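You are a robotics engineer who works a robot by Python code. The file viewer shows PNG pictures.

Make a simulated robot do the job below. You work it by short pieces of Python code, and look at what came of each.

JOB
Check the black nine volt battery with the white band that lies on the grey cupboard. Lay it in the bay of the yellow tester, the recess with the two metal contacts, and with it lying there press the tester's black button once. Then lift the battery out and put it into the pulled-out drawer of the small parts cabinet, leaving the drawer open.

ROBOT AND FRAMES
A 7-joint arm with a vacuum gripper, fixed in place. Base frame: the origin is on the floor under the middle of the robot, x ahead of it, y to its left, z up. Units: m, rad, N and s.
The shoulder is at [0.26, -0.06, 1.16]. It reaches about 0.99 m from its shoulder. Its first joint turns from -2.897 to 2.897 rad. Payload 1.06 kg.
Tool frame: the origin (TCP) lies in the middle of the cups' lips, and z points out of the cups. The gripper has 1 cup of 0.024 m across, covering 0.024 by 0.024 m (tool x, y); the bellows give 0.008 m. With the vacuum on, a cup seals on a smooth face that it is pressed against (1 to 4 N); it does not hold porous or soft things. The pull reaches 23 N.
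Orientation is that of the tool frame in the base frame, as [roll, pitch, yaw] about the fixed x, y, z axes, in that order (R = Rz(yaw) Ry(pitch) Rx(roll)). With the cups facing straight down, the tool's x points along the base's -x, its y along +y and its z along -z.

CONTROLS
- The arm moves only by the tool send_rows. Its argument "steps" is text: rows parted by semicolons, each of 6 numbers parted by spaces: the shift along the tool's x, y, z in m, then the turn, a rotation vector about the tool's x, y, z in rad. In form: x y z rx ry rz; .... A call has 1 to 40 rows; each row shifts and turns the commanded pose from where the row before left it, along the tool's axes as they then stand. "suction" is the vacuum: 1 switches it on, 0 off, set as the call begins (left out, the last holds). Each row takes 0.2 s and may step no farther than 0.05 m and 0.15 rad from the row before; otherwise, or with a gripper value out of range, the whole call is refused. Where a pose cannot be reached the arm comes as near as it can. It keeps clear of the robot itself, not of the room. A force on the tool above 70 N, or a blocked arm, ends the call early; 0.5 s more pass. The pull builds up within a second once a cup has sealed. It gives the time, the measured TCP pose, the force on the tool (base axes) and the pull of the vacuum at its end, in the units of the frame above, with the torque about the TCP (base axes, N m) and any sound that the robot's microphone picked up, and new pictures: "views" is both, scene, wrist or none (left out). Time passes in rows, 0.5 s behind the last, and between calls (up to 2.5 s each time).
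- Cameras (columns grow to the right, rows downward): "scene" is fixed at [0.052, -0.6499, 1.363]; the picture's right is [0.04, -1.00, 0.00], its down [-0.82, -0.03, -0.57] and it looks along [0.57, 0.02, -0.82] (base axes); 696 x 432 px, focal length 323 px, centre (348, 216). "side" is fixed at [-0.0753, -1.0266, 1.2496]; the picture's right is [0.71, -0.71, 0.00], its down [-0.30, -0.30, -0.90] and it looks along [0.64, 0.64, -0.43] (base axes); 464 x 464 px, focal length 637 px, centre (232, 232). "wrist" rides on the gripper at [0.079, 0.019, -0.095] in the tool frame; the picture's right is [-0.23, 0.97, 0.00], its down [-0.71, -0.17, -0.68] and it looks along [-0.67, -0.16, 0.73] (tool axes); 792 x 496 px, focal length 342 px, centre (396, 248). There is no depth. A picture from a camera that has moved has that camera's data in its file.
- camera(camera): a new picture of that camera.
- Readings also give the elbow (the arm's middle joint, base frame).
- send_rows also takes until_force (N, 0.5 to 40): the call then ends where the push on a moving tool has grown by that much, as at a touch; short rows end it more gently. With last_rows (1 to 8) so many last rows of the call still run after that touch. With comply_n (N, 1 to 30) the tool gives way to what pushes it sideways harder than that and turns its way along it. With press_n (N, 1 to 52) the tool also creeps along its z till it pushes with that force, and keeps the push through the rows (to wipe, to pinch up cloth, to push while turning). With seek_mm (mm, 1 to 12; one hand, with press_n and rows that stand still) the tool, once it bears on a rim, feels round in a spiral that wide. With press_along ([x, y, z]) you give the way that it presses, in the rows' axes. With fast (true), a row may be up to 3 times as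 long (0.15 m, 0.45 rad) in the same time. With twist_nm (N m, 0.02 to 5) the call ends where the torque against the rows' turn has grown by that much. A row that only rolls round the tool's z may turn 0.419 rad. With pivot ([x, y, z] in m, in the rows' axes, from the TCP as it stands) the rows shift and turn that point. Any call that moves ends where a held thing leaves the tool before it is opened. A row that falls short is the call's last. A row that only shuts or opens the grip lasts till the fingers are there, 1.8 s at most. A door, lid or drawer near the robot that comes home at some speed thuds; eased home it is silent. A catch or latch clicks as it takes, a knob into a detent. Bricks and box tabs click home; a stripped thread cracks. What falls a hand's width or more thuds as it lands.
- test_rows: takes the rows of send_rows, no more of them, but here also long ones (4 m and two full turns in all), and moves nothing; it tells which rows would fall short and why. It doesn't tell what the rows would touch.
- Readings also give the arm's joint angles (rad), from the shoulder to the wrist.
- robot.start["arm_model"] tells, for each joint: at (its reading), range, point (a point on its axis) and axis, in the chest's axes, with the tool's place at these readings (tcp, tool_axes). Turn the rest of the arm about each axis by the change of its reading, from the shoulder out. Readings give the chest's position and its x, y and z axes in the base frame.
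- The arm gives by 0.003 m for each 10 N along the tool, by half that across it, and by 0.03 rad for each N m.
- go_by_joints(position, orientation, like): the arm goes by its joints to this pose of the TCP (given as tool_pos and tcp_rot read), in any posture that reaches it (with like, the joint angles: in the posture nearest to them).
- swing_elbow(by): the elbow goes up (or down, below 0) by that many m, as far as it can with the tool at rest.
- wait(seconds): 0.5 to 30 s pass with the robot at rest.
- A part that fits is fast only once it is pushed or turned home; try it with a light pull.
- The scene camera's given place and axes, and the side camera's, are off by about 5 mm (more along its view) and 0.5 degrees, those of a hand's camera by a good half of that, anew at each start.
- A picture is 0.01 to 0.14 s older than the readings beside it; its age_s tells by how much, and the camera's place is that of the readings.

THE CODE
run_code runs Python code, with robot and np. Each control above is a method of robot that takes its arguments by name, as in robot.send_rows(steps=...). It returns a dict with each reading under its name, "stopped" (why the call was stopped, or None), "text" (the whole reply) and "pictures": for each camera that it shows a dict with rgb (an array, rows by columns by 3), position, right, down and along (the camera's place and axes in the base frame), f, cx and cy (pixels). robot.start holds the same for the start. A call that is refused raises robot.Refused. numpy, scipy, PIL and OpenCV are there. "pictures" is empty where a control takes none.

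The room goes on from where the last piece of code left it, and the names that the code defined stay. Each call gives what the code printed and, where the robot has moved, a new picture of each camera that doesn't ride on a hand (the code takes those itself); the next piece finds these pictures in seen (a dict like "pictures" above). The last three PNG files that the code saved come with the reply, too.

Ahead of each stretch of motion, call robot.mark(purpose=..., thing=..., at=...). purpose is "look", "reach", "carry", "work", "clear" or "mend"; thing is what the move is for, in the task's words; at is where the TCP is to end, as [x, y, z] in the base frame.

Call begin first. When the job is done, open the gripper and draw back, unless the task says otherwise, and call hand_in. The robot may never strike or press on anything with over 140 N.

Request:
begin()

```text
The code runs in /workdir/runs/start0.
time: 0.0
tool_pos: [0.231, -0.5017, 1.0942]
tcp_rot: [3.141, 0.001, -3.141]
force: [-0.3, -0.5, 0.6]
torque: [-0.02, -0.02, 0.0]
pull: 0.0
joint angles: [1.484, 0.312, 0.0, 2.103, 0.0, 0.726, -1.484]
elbow: [0.2745, -0.2245, 1.54]
chest position: [0.2616, -0.0012, 1.1601]
chest axes: [[1.0, 0.0002, -0.0007], [-0.0002, 1.0, 0.001], [0.0007, -0.001, 1.0]]
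at 0 s; pictures: scene, side
```

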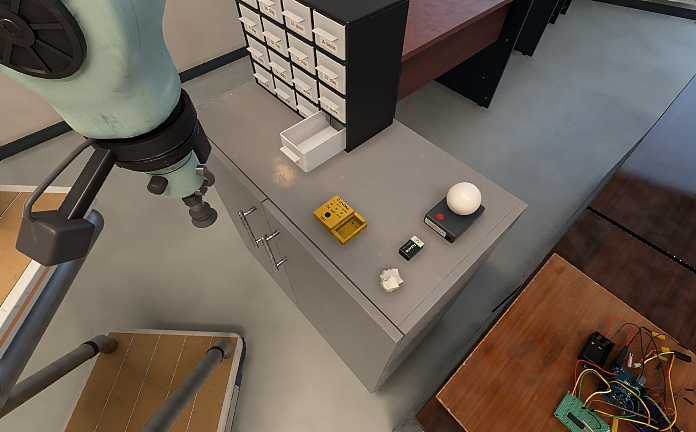

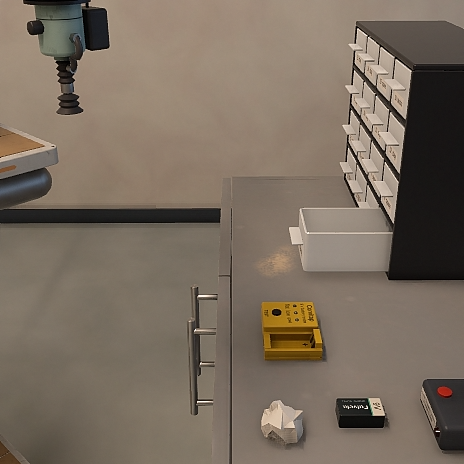

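```python
from PIL import Image
import cv2
print(robot.start.keys())
print(robot.start['arm_model'])
P=robot.start['pictures']
for k,v in P.items():
    print(k,{a:b for a,b in v.items() if a!='rgb'})
w=robot.camera(camera='wrist')
print(w['text'])
W0=w['pictures']['wrist']
print({a:b for a,b in W0.items() if a!='rgb'})
def crop(p,box,s,name):
    im=Image.fromarray(p['rgb']).crop(box)
    im=im.resize((im.width*s,im.height*s),Image.BICUBIC); im.save(name)
crop(P['scene'],(260,90,500,310),5,'a.png')
crop(P['side'],(240,190,464,464),4,'b.png')
Image.fromarray(W0['rgb']).save('c.png')
```

```text
dict_keys(['stopped', 'text', 'time', 'tool_pos', 'tcp_rot', 'force', 'torque', 'pull', 'joint angles', 'elbow', 'chest position', 'chest axes', 'pictures', 'arm_model'])
{'at': [1.48353, 0.31189, 0.00017, 2.10312, -0.00017, 0.72623, -1.48336], 'range': [[-2.86234, 2.86234], [-1.46608, 2.05949], [-2.56563, 2.56563], [0.03491, 2.56563], [-2.86234, 2.86234], [-2.00713, 2.00713], [-3.00197, 3.00197]], 'point': [[-0.0007, -0.059, -0.1494], [-0.0009, -0.0588, 0.0006], [0.0024, -0.0966, 0.1187], [0.0132, -0.2223, 0.3821], [0.0226, -0.3295, 0.3208], [-0.0306, -0.5006, 0.1346], [-0.0305, -0.5007, 0.0646]], 'axis': [[0.0007, -0.001, -1.0], [0.9962, 0.0871, 0.0006], [0.026, -0.3047, 0.9521], [0.9962, 0.0873, 0.0007], [0.0586, -0.6626, -0.7467], [0.9962, 0.0875, 0.0006], [0.0007, -0.0014, -1.0]], 'slides': [False, False, False, False, False, False, False], 'tcp': [-0.0304, -0.5009, -0.0634], 'tool_axes': [[-1.0, -0.0002, -0.0007], [-0.0002, 1.0, -0.0014], [0.0007, -0.0014, -1.0]]}
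scene {'position': array([ 0.052 , -0.6499,  1.363 ]), 'right': array([ 0.0412, -0.9992,  0.    ]), 'down': array([-0.8198, -0.0338, -0.5717]), 'along': array([ 0.5712,  0.0235, -0.8205]), 'f': 322.9, 'cx': 348.0, 'cy': 216.0, 'age_s': 0.05}
wrist {'position': array([ 0.1523, -0.4838,  1.1905]), 'right': array([2.348e-01, 9.720e-01, 4.000e-04]), 'down': array([ 0.7081, -0.1713,  0.685 ]), 'along': array([ 0.6659, -0.1606, -0.7285]), 'f': 341.9, 'cx': 396.0, 'cy': 248.0, 'age_s': 0.029}
side {'position': array([-0.0753, -1.0266,  1.2496]), 'right': array([ 0.708 , -0.7062,  0.    ]), 'down': array([-0.3042, -0.3049, -0.9025]), 'along': array([ 0.6373,  0.639 , -0.4307]), 'f': 637.4, 'cx': 232.0, 'cy': 232.0, 'age_s': 0.047}
taken
{'position': array([ 0.1523, -0.4838,  1.1905]), 'right': array([2.348e-01, 9.720e-01, 4.000e-04]), 'down': array([ 0.7081, -0.1713,  0.685 ]), 'along': array([ 0.6659, -0.1606, -0.7285]), 'f': 341.9, 'cx': 396.0, 'cy': 248.0, 'age_s': 0.029}
at 0 s; pictures: a.png, b.png, c.png
```

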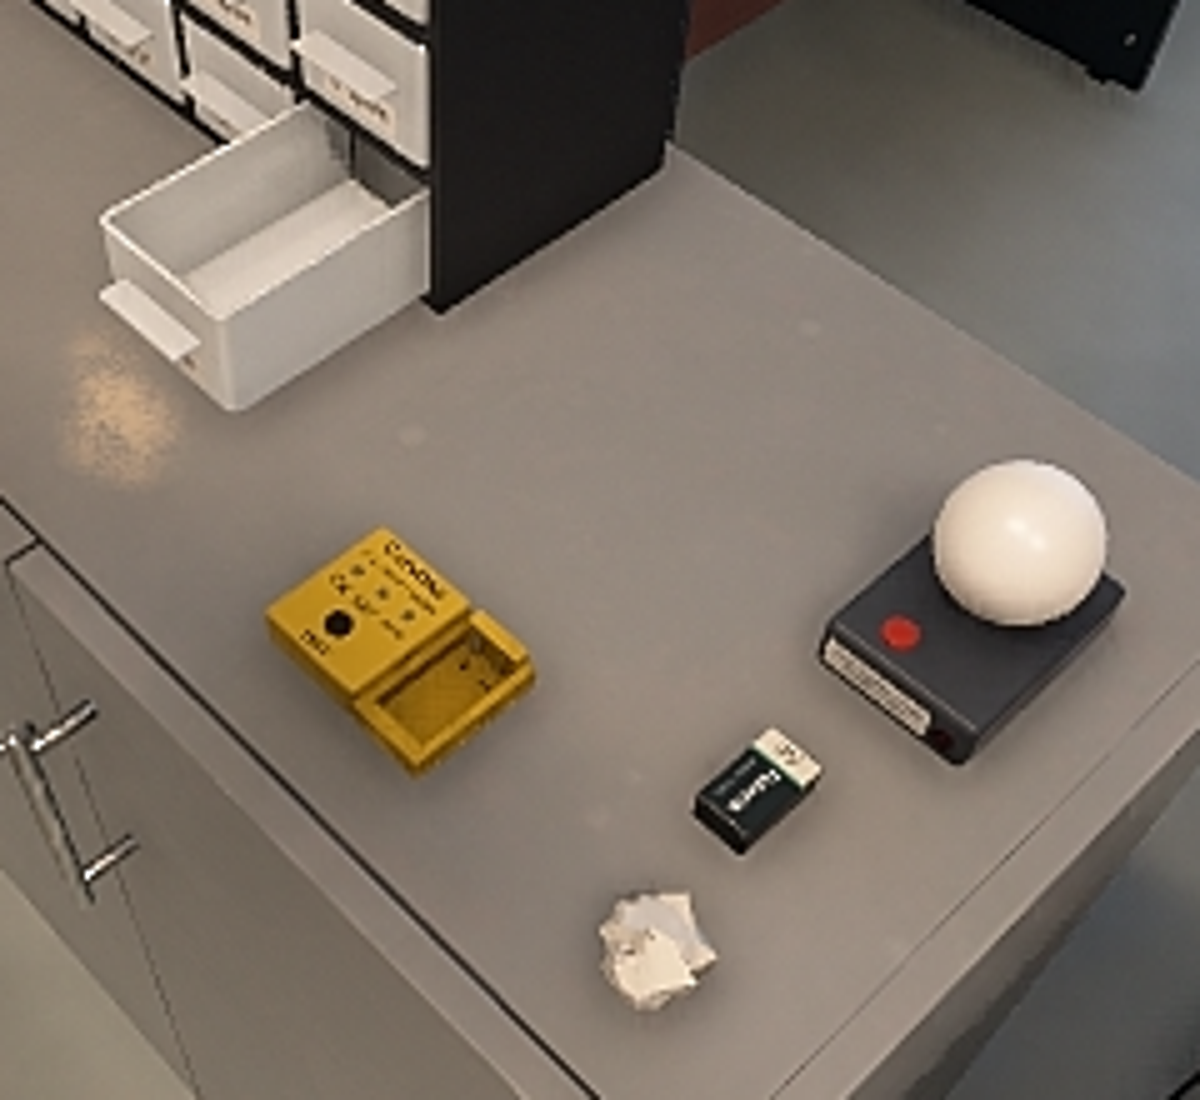

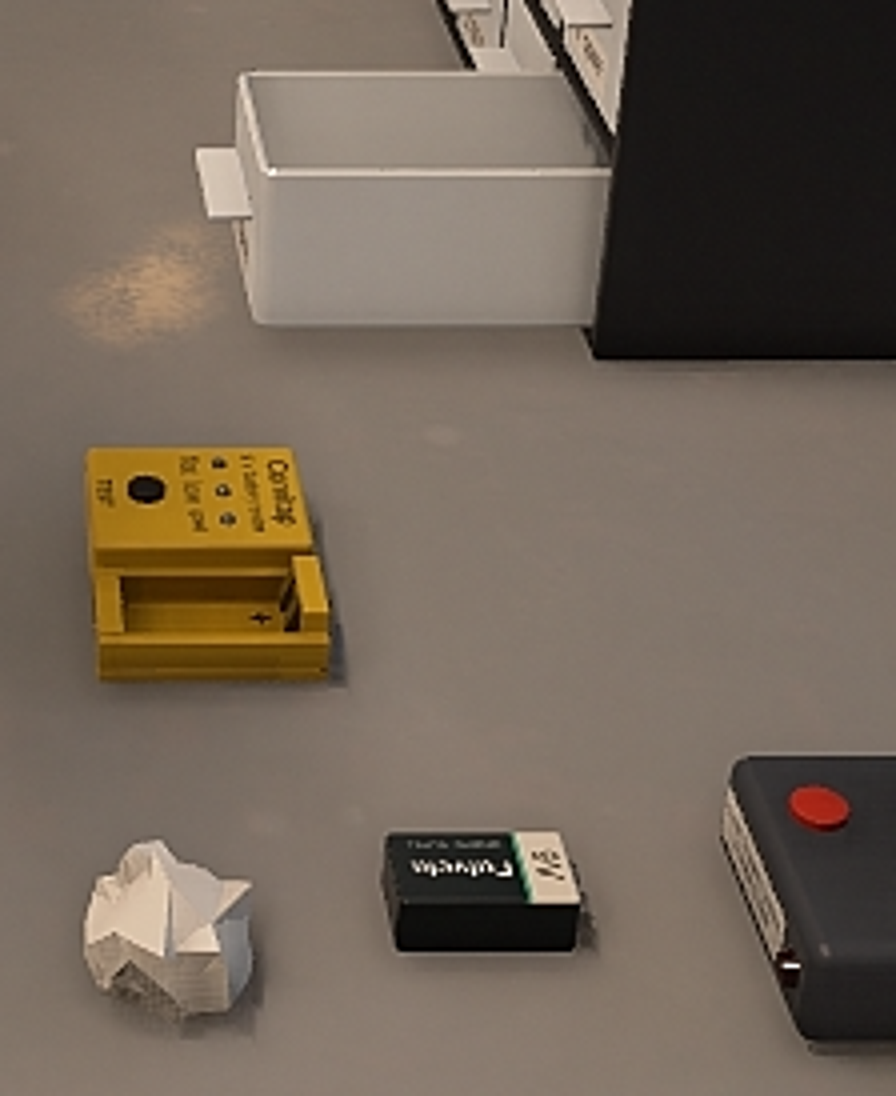

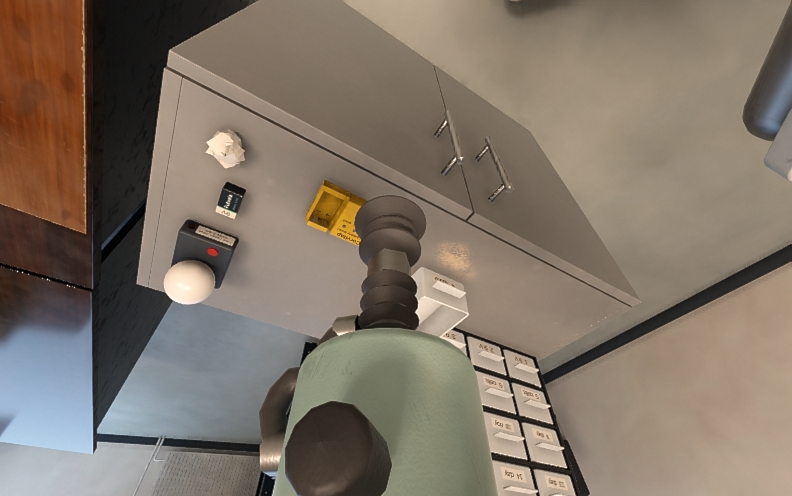

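```python
def ray(p,u,v):
    d=p['along']+p['right']*(u-p['cx'])/p['f']+p['down']*(v-p['cy'])/p['f']
    return np.array(p['position']),d/np.linalg.norm(d)
def tri(*obs):
    A=np.zeros((3,3));b=np.zeros(3);rs=[ray(*o) for o in obs]
    for o,d in rs:
        M=np.eye(3)-np.outer(d,d);A+=M;b+=M@o
    x=np.linalg.solve(A,b)
    return x,[round(float(np.linalg.norm(np.cross(x-o,d))),4) for o,d in rs]
def proj(p,x):
    d=np.array(x)-p['position'];z=d@p['along']
    return np.stack([p['cx']+p['f']*(d@p['right'])/z,p['cy']+p['f']*(d@p['down'])/z],-1)
def onz(p,u,v,z):
    o,d=ray(p,u,v);return o+d*(z-o[2])/d[2]
S=lambda X,Y:(P['scene'],260+X/5,90+Y/5)
D=lambda X,Y:(P['side'],240+X/4,190+Y/4)
np.set_printoptions(precision=4,suppress=True)
pts={'b1':((772,727),(563,832)),'b2':((823,768),(581,902)),'b3':((745,838),(394,903)),'b4':((696,797),(385,833)),
'btn':((338,624),(146,488)),'red':((901,633),(819,806)),
't1':((383,528),(295,448)),'t2':((266,613),(87,449)),'t3':((349,692),(93,548)),'t4':((470,604),(312,547)),
'tb':((417,777),(99,679)),
'd1':((104,217),(240,73)),'d2':((224,317),(270,172)),'d3':((428,187),(611,172)),'d2b':((232,408),(256,322)),'cab':((440,314),(595,359))}
for k,(a,b) in pts.items(): print(k,*tri(S(*a),D(*b)))
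crop(W0,(180,120,400,280),5,'a.png')
crop(P['side'],(250,290,340,370),12,'b.png')
crop(P['scene'],(300,185,440,270),9,'c.png')
```

```text
b1 [ 0.394  -0.7689  0.8153] [0.002, 0.002]
b2 [ 0.375  -0.7869  0.8159] [0.0014, 0.0014]
b3 [ 0.343  -0.7543  0.8155] [0.0011, 0.0011]
b4 [ 0.361  -0.7371  0.8156] [0.0022, 0.0022]
btn [ 0.432  -0.5932  0.8219] [0.0019, 0.0019]
red [ 0.4279 -0.8194  0.8338] [0.0013, 0.0013]
t1 [ 0.4856 -0.6086  0.8192] [0.0024, 0.0024]
t2 [ 0.438  -0.5629  0.8199] [0.0021, 0.0021]
t3 [ 0.4015 -0.5997  0.8178] [0.0015, 0.0015]
t4 [ 0.4462 -0.647   0.8192] [0.0018, 0.0018]
tb [ 0.3737 -0.6281  0.7996] [0.0014, 0.0014]
d1 [ 0.6204 -0.4736  0.8675] [0.0006, 0.0006]
d2 [ 0.5603 -0.5359  0.867 ] [0.0015, 0.0015]
d3 [ 0.6454 -0.6198  0.8679] [0.0002, 0.0002]
d2b [ 0.5624 -0.5324  0.806 ] [0.0008, 0.0008]
cab [ 0.6363 -0.6264  0.7987] [0.0012, 0.0012]
at 0 s; pictures: a.png, b.png, c.png
```

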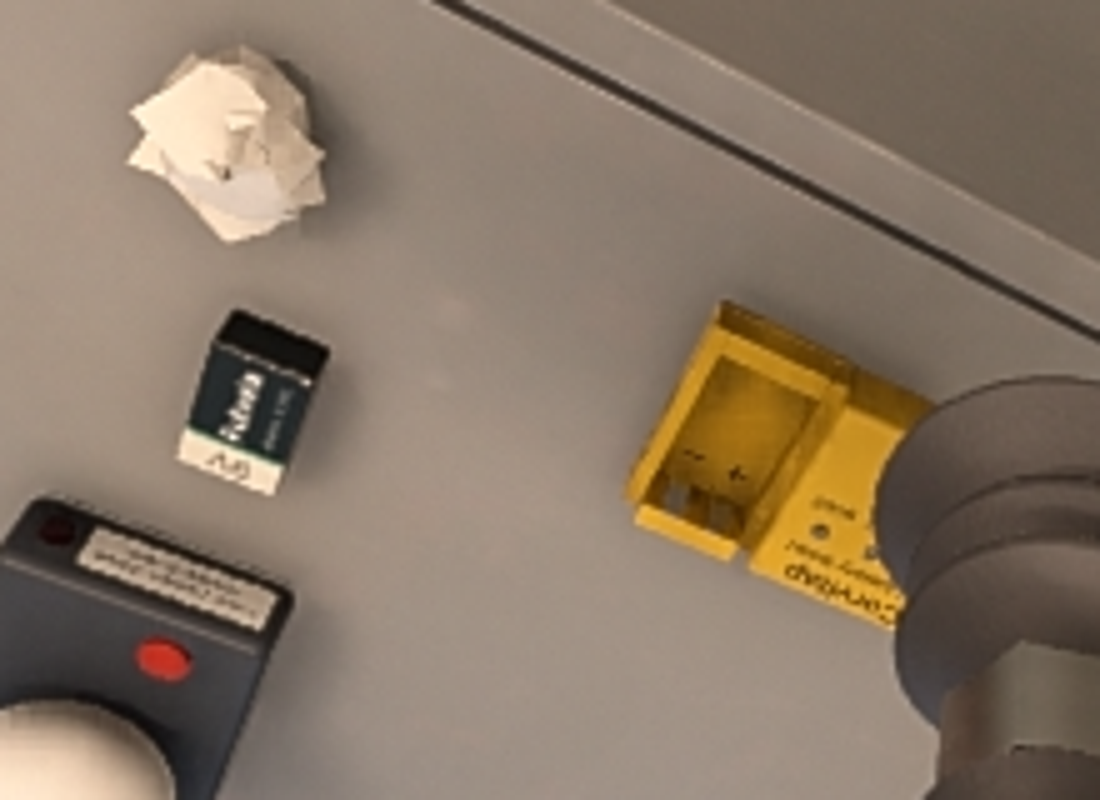

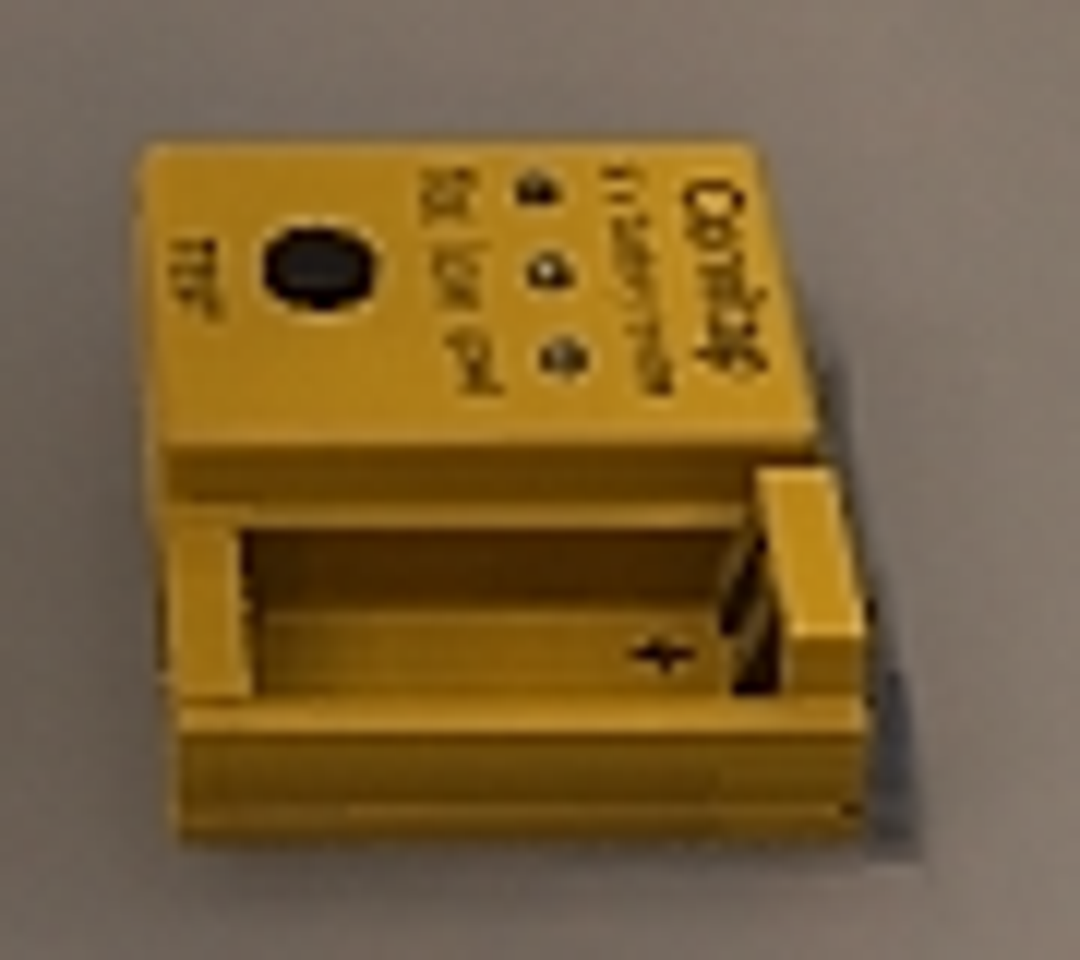

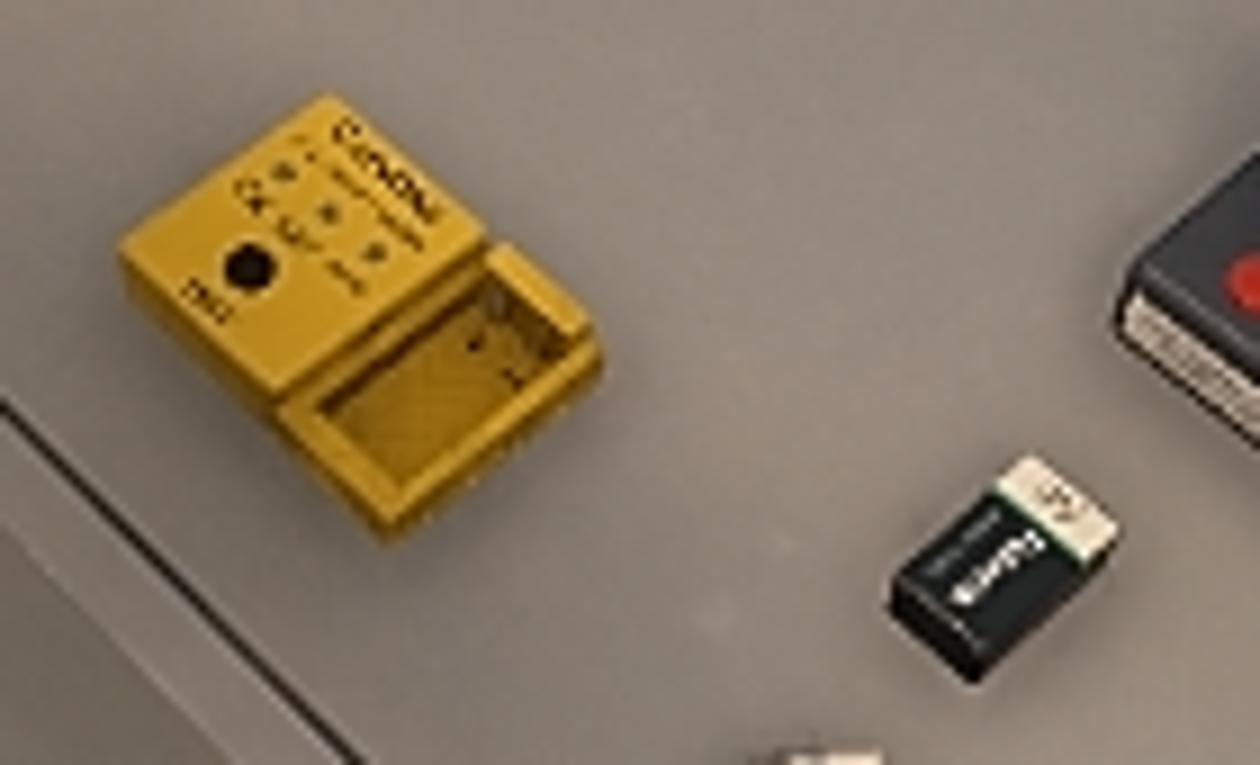

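```python
from scipy.spatial.transform import Rotation as Rot
def Rm(rpy): return Rot.from_euler('xyz',rpy).as_matrix()
def overlay(p,box,s,polys,name,pts=(),gamma=1.0):
    im=Image.fromarray(p['rgb']).crop(box)
    im=np.array(im.resize((im.width*s,im.height*s),Image.BICUBIC))
    if gamma!=1: im=(255*(im/255.)**gamma).astype(np.uint8)
    for pl in polys:
        q=(proj(p,np.array(pl))-np.array(box[:2]))*s-0.5
        cv2.polylines(im,[np.round(q*16).astype(np.int32)],True,(0,255,255),1,cv2.LINE_AA,4)
    for x in pts:
        q=(proj(p,np.array(x))-np.array(box[:2]))*s
        cv2.drawMarker(im,tuple(int(a) for a in q),(255,0,0),cv2.MARKER_CROSS,9,1)
    Image.fromarray(im).save(name)
def circ(c,R,r,n=40):
    t=np.linspace(0,2*np.pi,n,endpoint=False)
    return np.array(c)+r*(np.outer(np.cos(t),R[:,0])+np.outer(np.sin(t),R[:,1]))
st=robot.start
c=circ(st['tool_pos'],Rm(st['tcp_rot']),0.012)
overlay(P['scene'],(130,130,240,240),9,[c],'a.png',[st['tool_pos']],0.7)
overlay(P['side'],(10,0,130,130),8,[c],'b.png',[st['tool_pos']],0.7)
overlay(W0,(330,180,450,300),8,[c],'c.png',[st['tool_pos']],0.7)
print(st['tool_pos'],st['tcp_rot'])
```

```text
[0.231, -0.5017, 1.0942] [3.141, 0.001, -3.141]
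at 0 s; pictures: a.png, b.png, c.png
```

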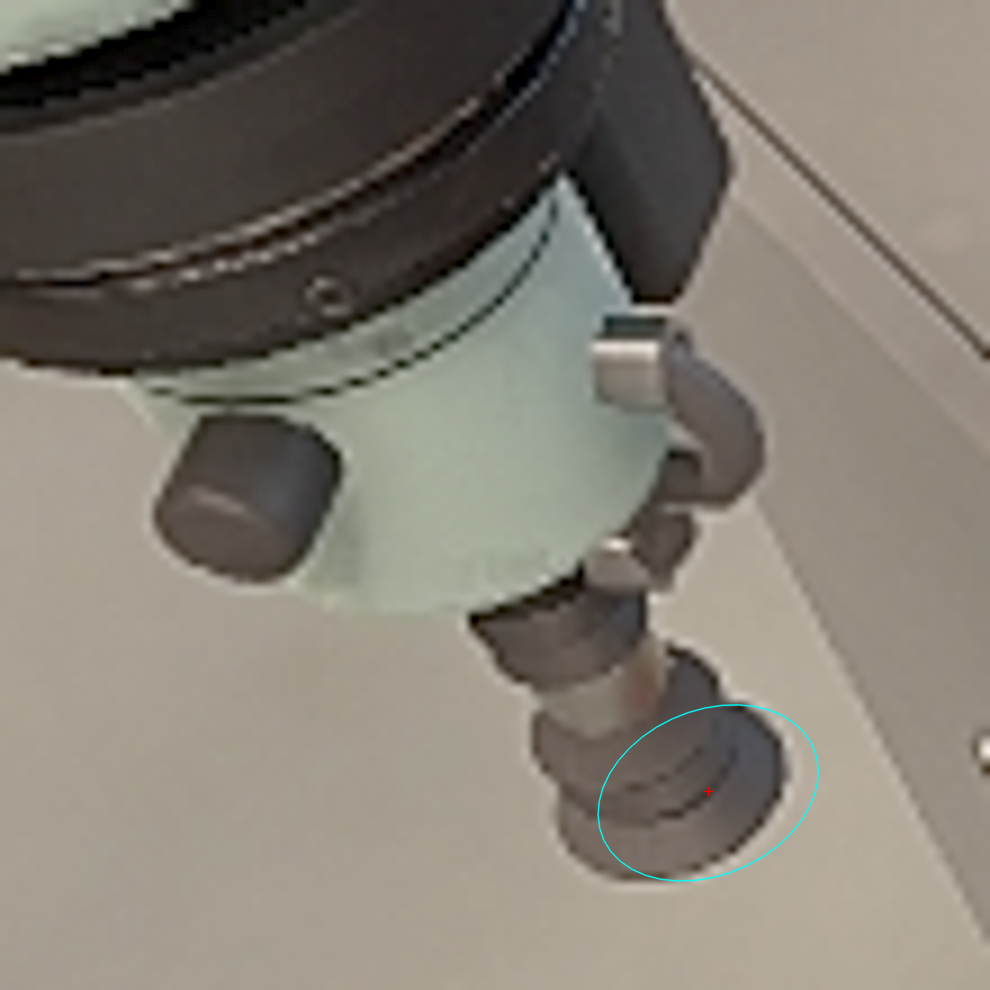

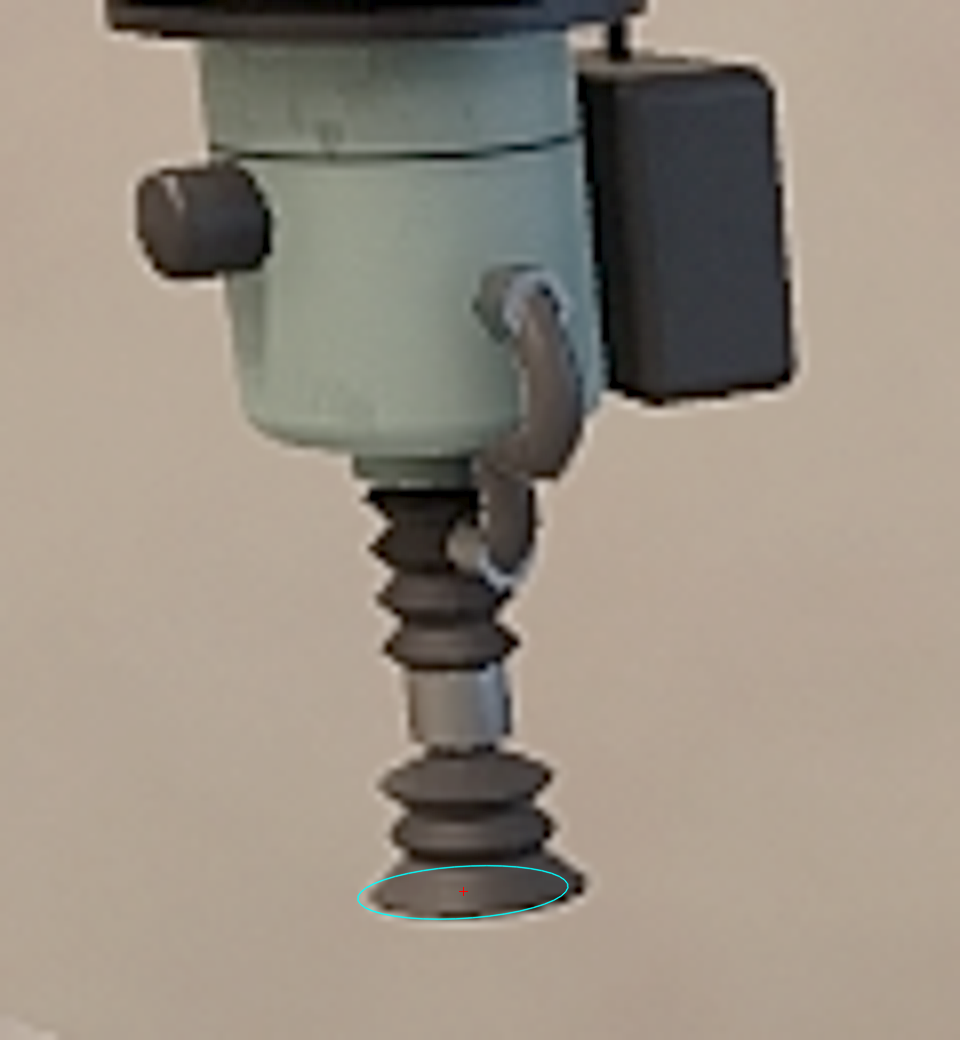

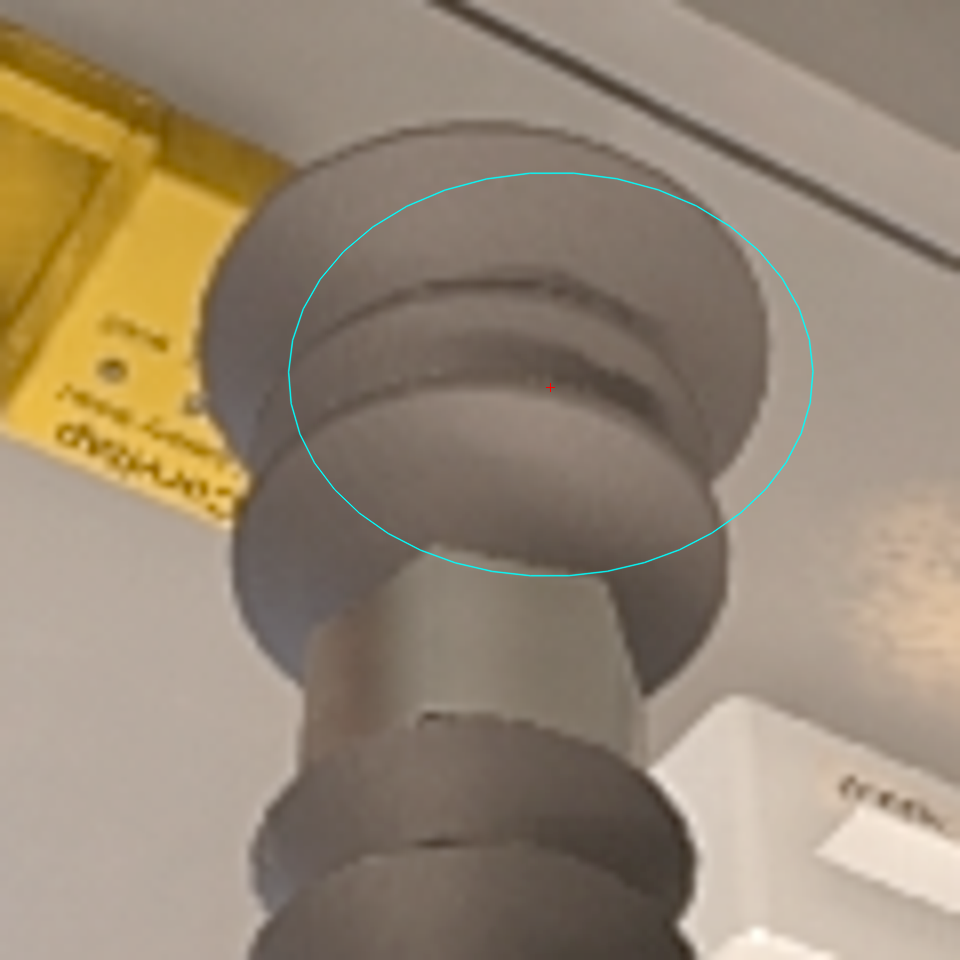

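```python
cmd_p=np.array(st['tool_pos']);cmd_R=Rm(st['tcp_rot'])
def rows_from(poses):
    p,R=cmd_p.copy(),cmd_R.copy();out=[]
    for q,Q in poses:
        d=R.T@(q-p);r=Rot.from_matrix(R.T@Q).as_rotvec()
        out.append(' '.join('%.5f'%a for a in [*d,*r]));p,R=q,Q
    return '; '.join(out)
def bez(ctrl,Q=None,n=None,vmax=0.04):
    Q=cmd_R if Q is None else Q
    c=np.array([cmd_p]+[np.array(a,float) for a in ctrl]);t=np.linspace(0,1,600)
    from scipy.special import comb
    m=len(c)-1
    B=sum(comb(m,i)*((1-t)**(m-i)*t**i)[:,None]*c[i] for i in range(m+1))
    s=np.r_[0,np.cumsum(np.linalg.norm(np.diff(B,axis=0),axis=1))]
    if n is None:n=max(3,int(np.ceil(s[-1]*1.5/vmax)))
    rv=Rot.from_matrix(cmd_R.T@Q).as_rotvec();out=[]
    for k in range(1,n+1):
        u=k/n;e=3*u*u-2*u**3
        out.append((np.array([np.interp(e*s[-1],s,B[:,j]) for j in range(3)]),cmd_R@Rot.from_rotvec(rv*e).as_matrix()))
    return out
log=[]
def run(poses,**kw):
    global cmd_p,cmd_R
    r=robot.send_rows(steps=rows_from(poses),**kw)
    cmd_p,cmd_R=poses[-1][0].copy(),poses[-1][1].copy()
    print(r['text']);print('cmd',cmd_p,'stopped',r['stopped']);log.append(r)
    return r
def snap():
    return {k:robot.camera(camera=k)['pictures'][k] for k in ('scene','side','wrist')}
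Q=Rm([np.pi,0,2.609])
tgt=np.array([0.368,-0.763,0.852])
poses=bez([[0.33,-0.69,1.03],[0.368,-0.763,0.95],tgt],Q)
t=robot.test_rows(steps=rows_from(poses));print(t['text'])
```

```text
every row is in reach
at 0 s; pictures: scene, side
```

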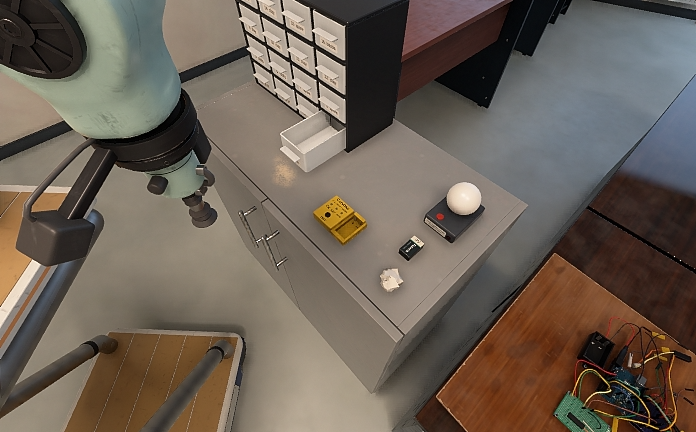

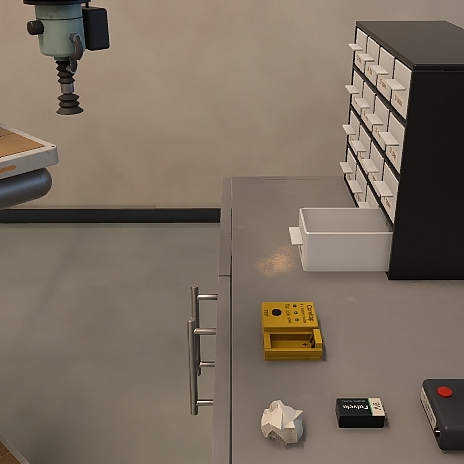

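```python
robot.mark(purpose='reach',thing='black nine volt battery',at=[0.368,-0.763,0.815])
r1=run(poses)
P1=snap()
Image.fromarray(P1['wrist']['rgb']).resize((1584,992),Image.BICUBIC).save('a.png')
c=circ(r1['tool_pos'],Rm(r1['tcp_rot']),0.0125)
overlay(P1['side'],(320,320,410,440),9,[c],'b.png',[r1['tool_pos']],0.7)
print({a:b for a,b in P1['wrist'].items() if a!='rgb'})
```

```text
time: 4.3
tool_pos: [0.3677, -0.7625, 0.8533]
tcp_rot: [3.139, 0.0, 2.613]
force: [0.1, 0.1, -0.6]
torque: [0.01, -0.03, 0.0]
pull: 0.1
joint angles: [1.318, 1.229, -0.012, 1.049, 0.016, 0.867, -0.803]
elbow: [0.3572, -0.4507, 1.2617]
joints allow a turn about the tool's z of: [4.189, -2.793]
chest position: [0.2604, -0.0014, 1.1599]
chest axes: [[1.0, 0.0, -0.0009], [0.0, 1.0, 0.0016], [0.0009, -0.0016, 1.0]]
cmd [ 0.368 -0.763  0.852] stopped None
{'position': array([ 0.308 , -0.7067,  0.9499]), 'right': array([0.6945, 0.7195, 0.0022]), 'down': array([ 0.525 , -0.5088,  0.6822]), 'along': array([ 0.492 , -0.4726, -0.7311]), 'f': 341.9, 'cx': 396.0, 'cy': 248.0, 'age_s': 0.03}
at 4 s; pictures: scene, side, a.png, b.png
```

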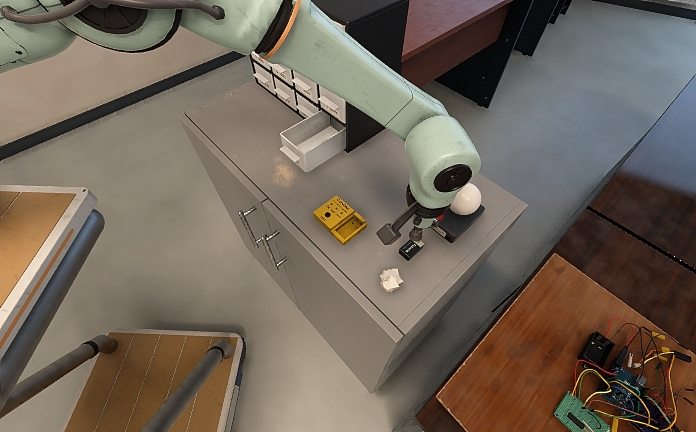

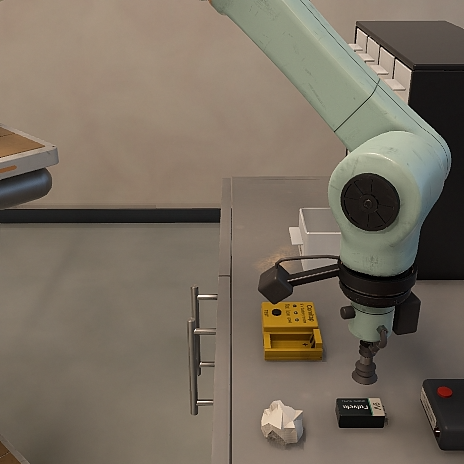

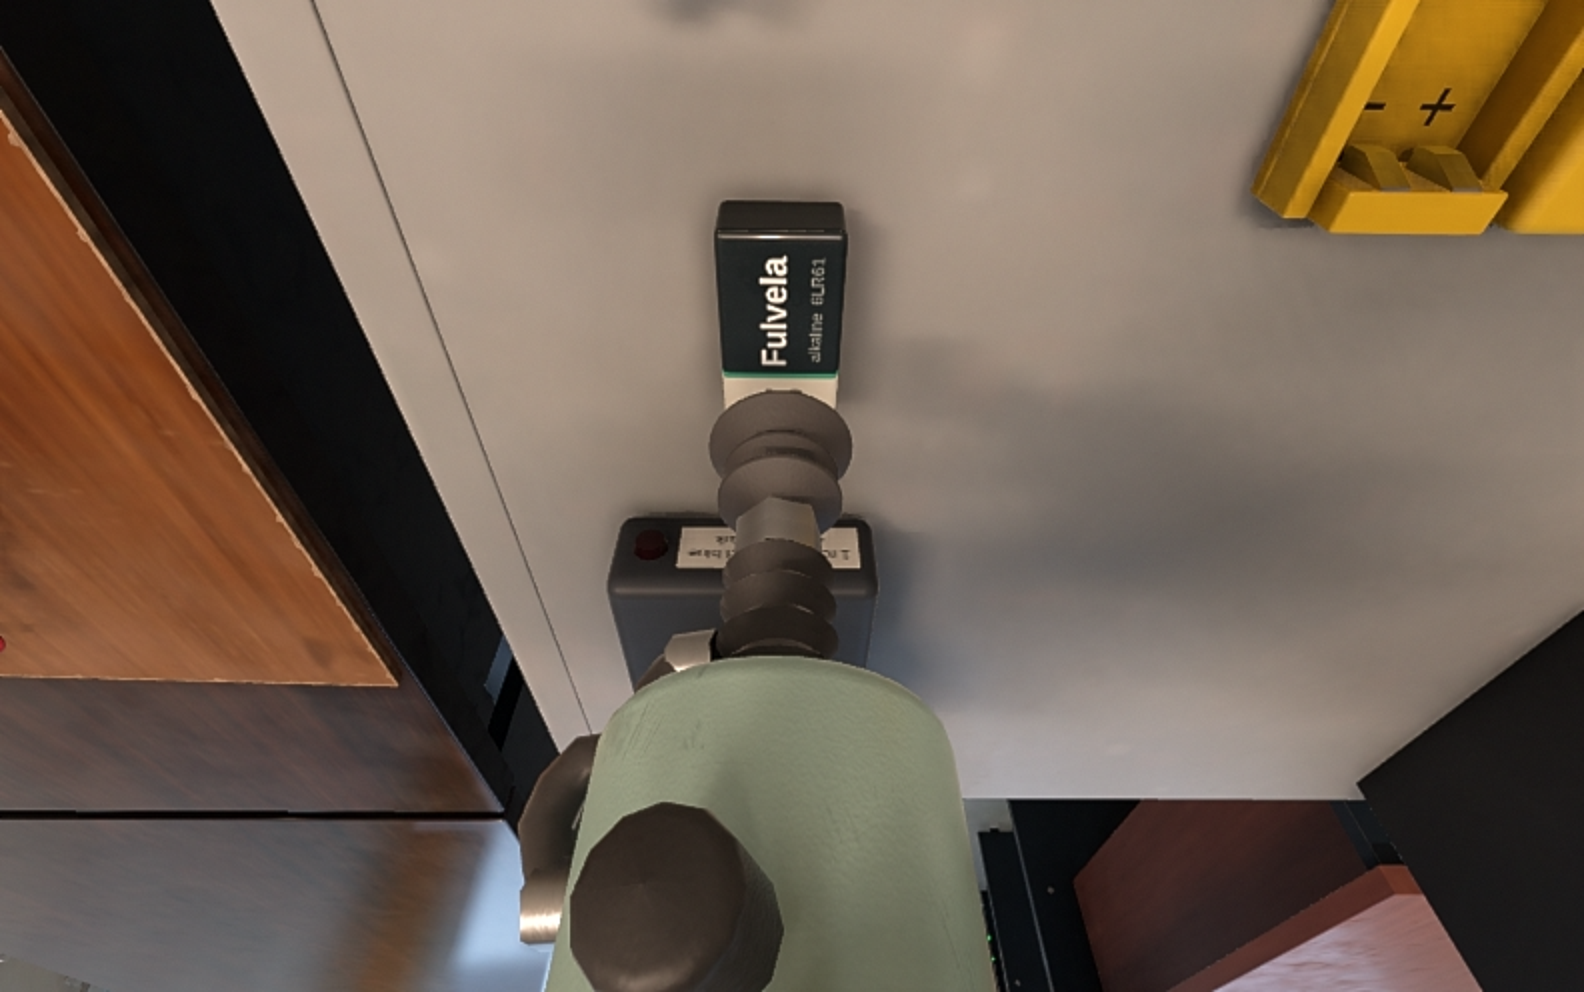

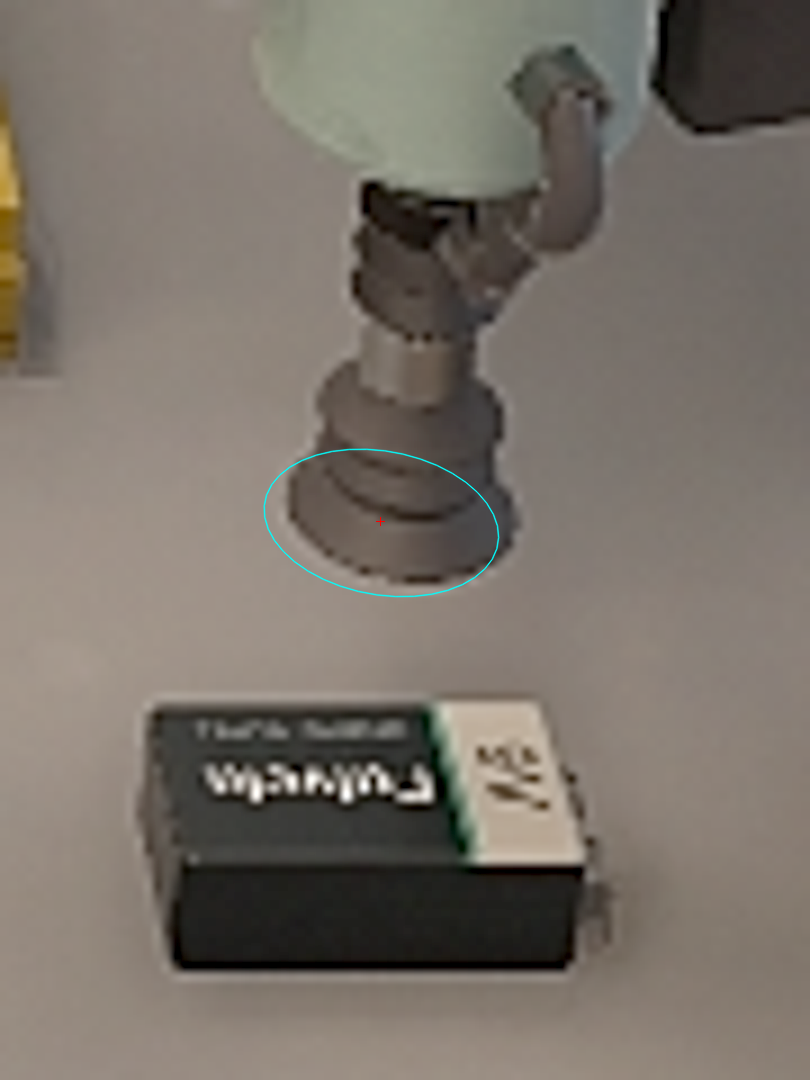

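```python
overlay(P1['wrist'],(330,85,450,245),7,[],'a.png',[],0.6)
overlay(P1['wrist'],(612,0,792,135),7,[],'b.png',[],0.7)
overlay(W0,(295,170,375,255),13,[],'c.png',[],0.8)
```

```text
at 4 s; pictures: a.png, b.png, c.png
```

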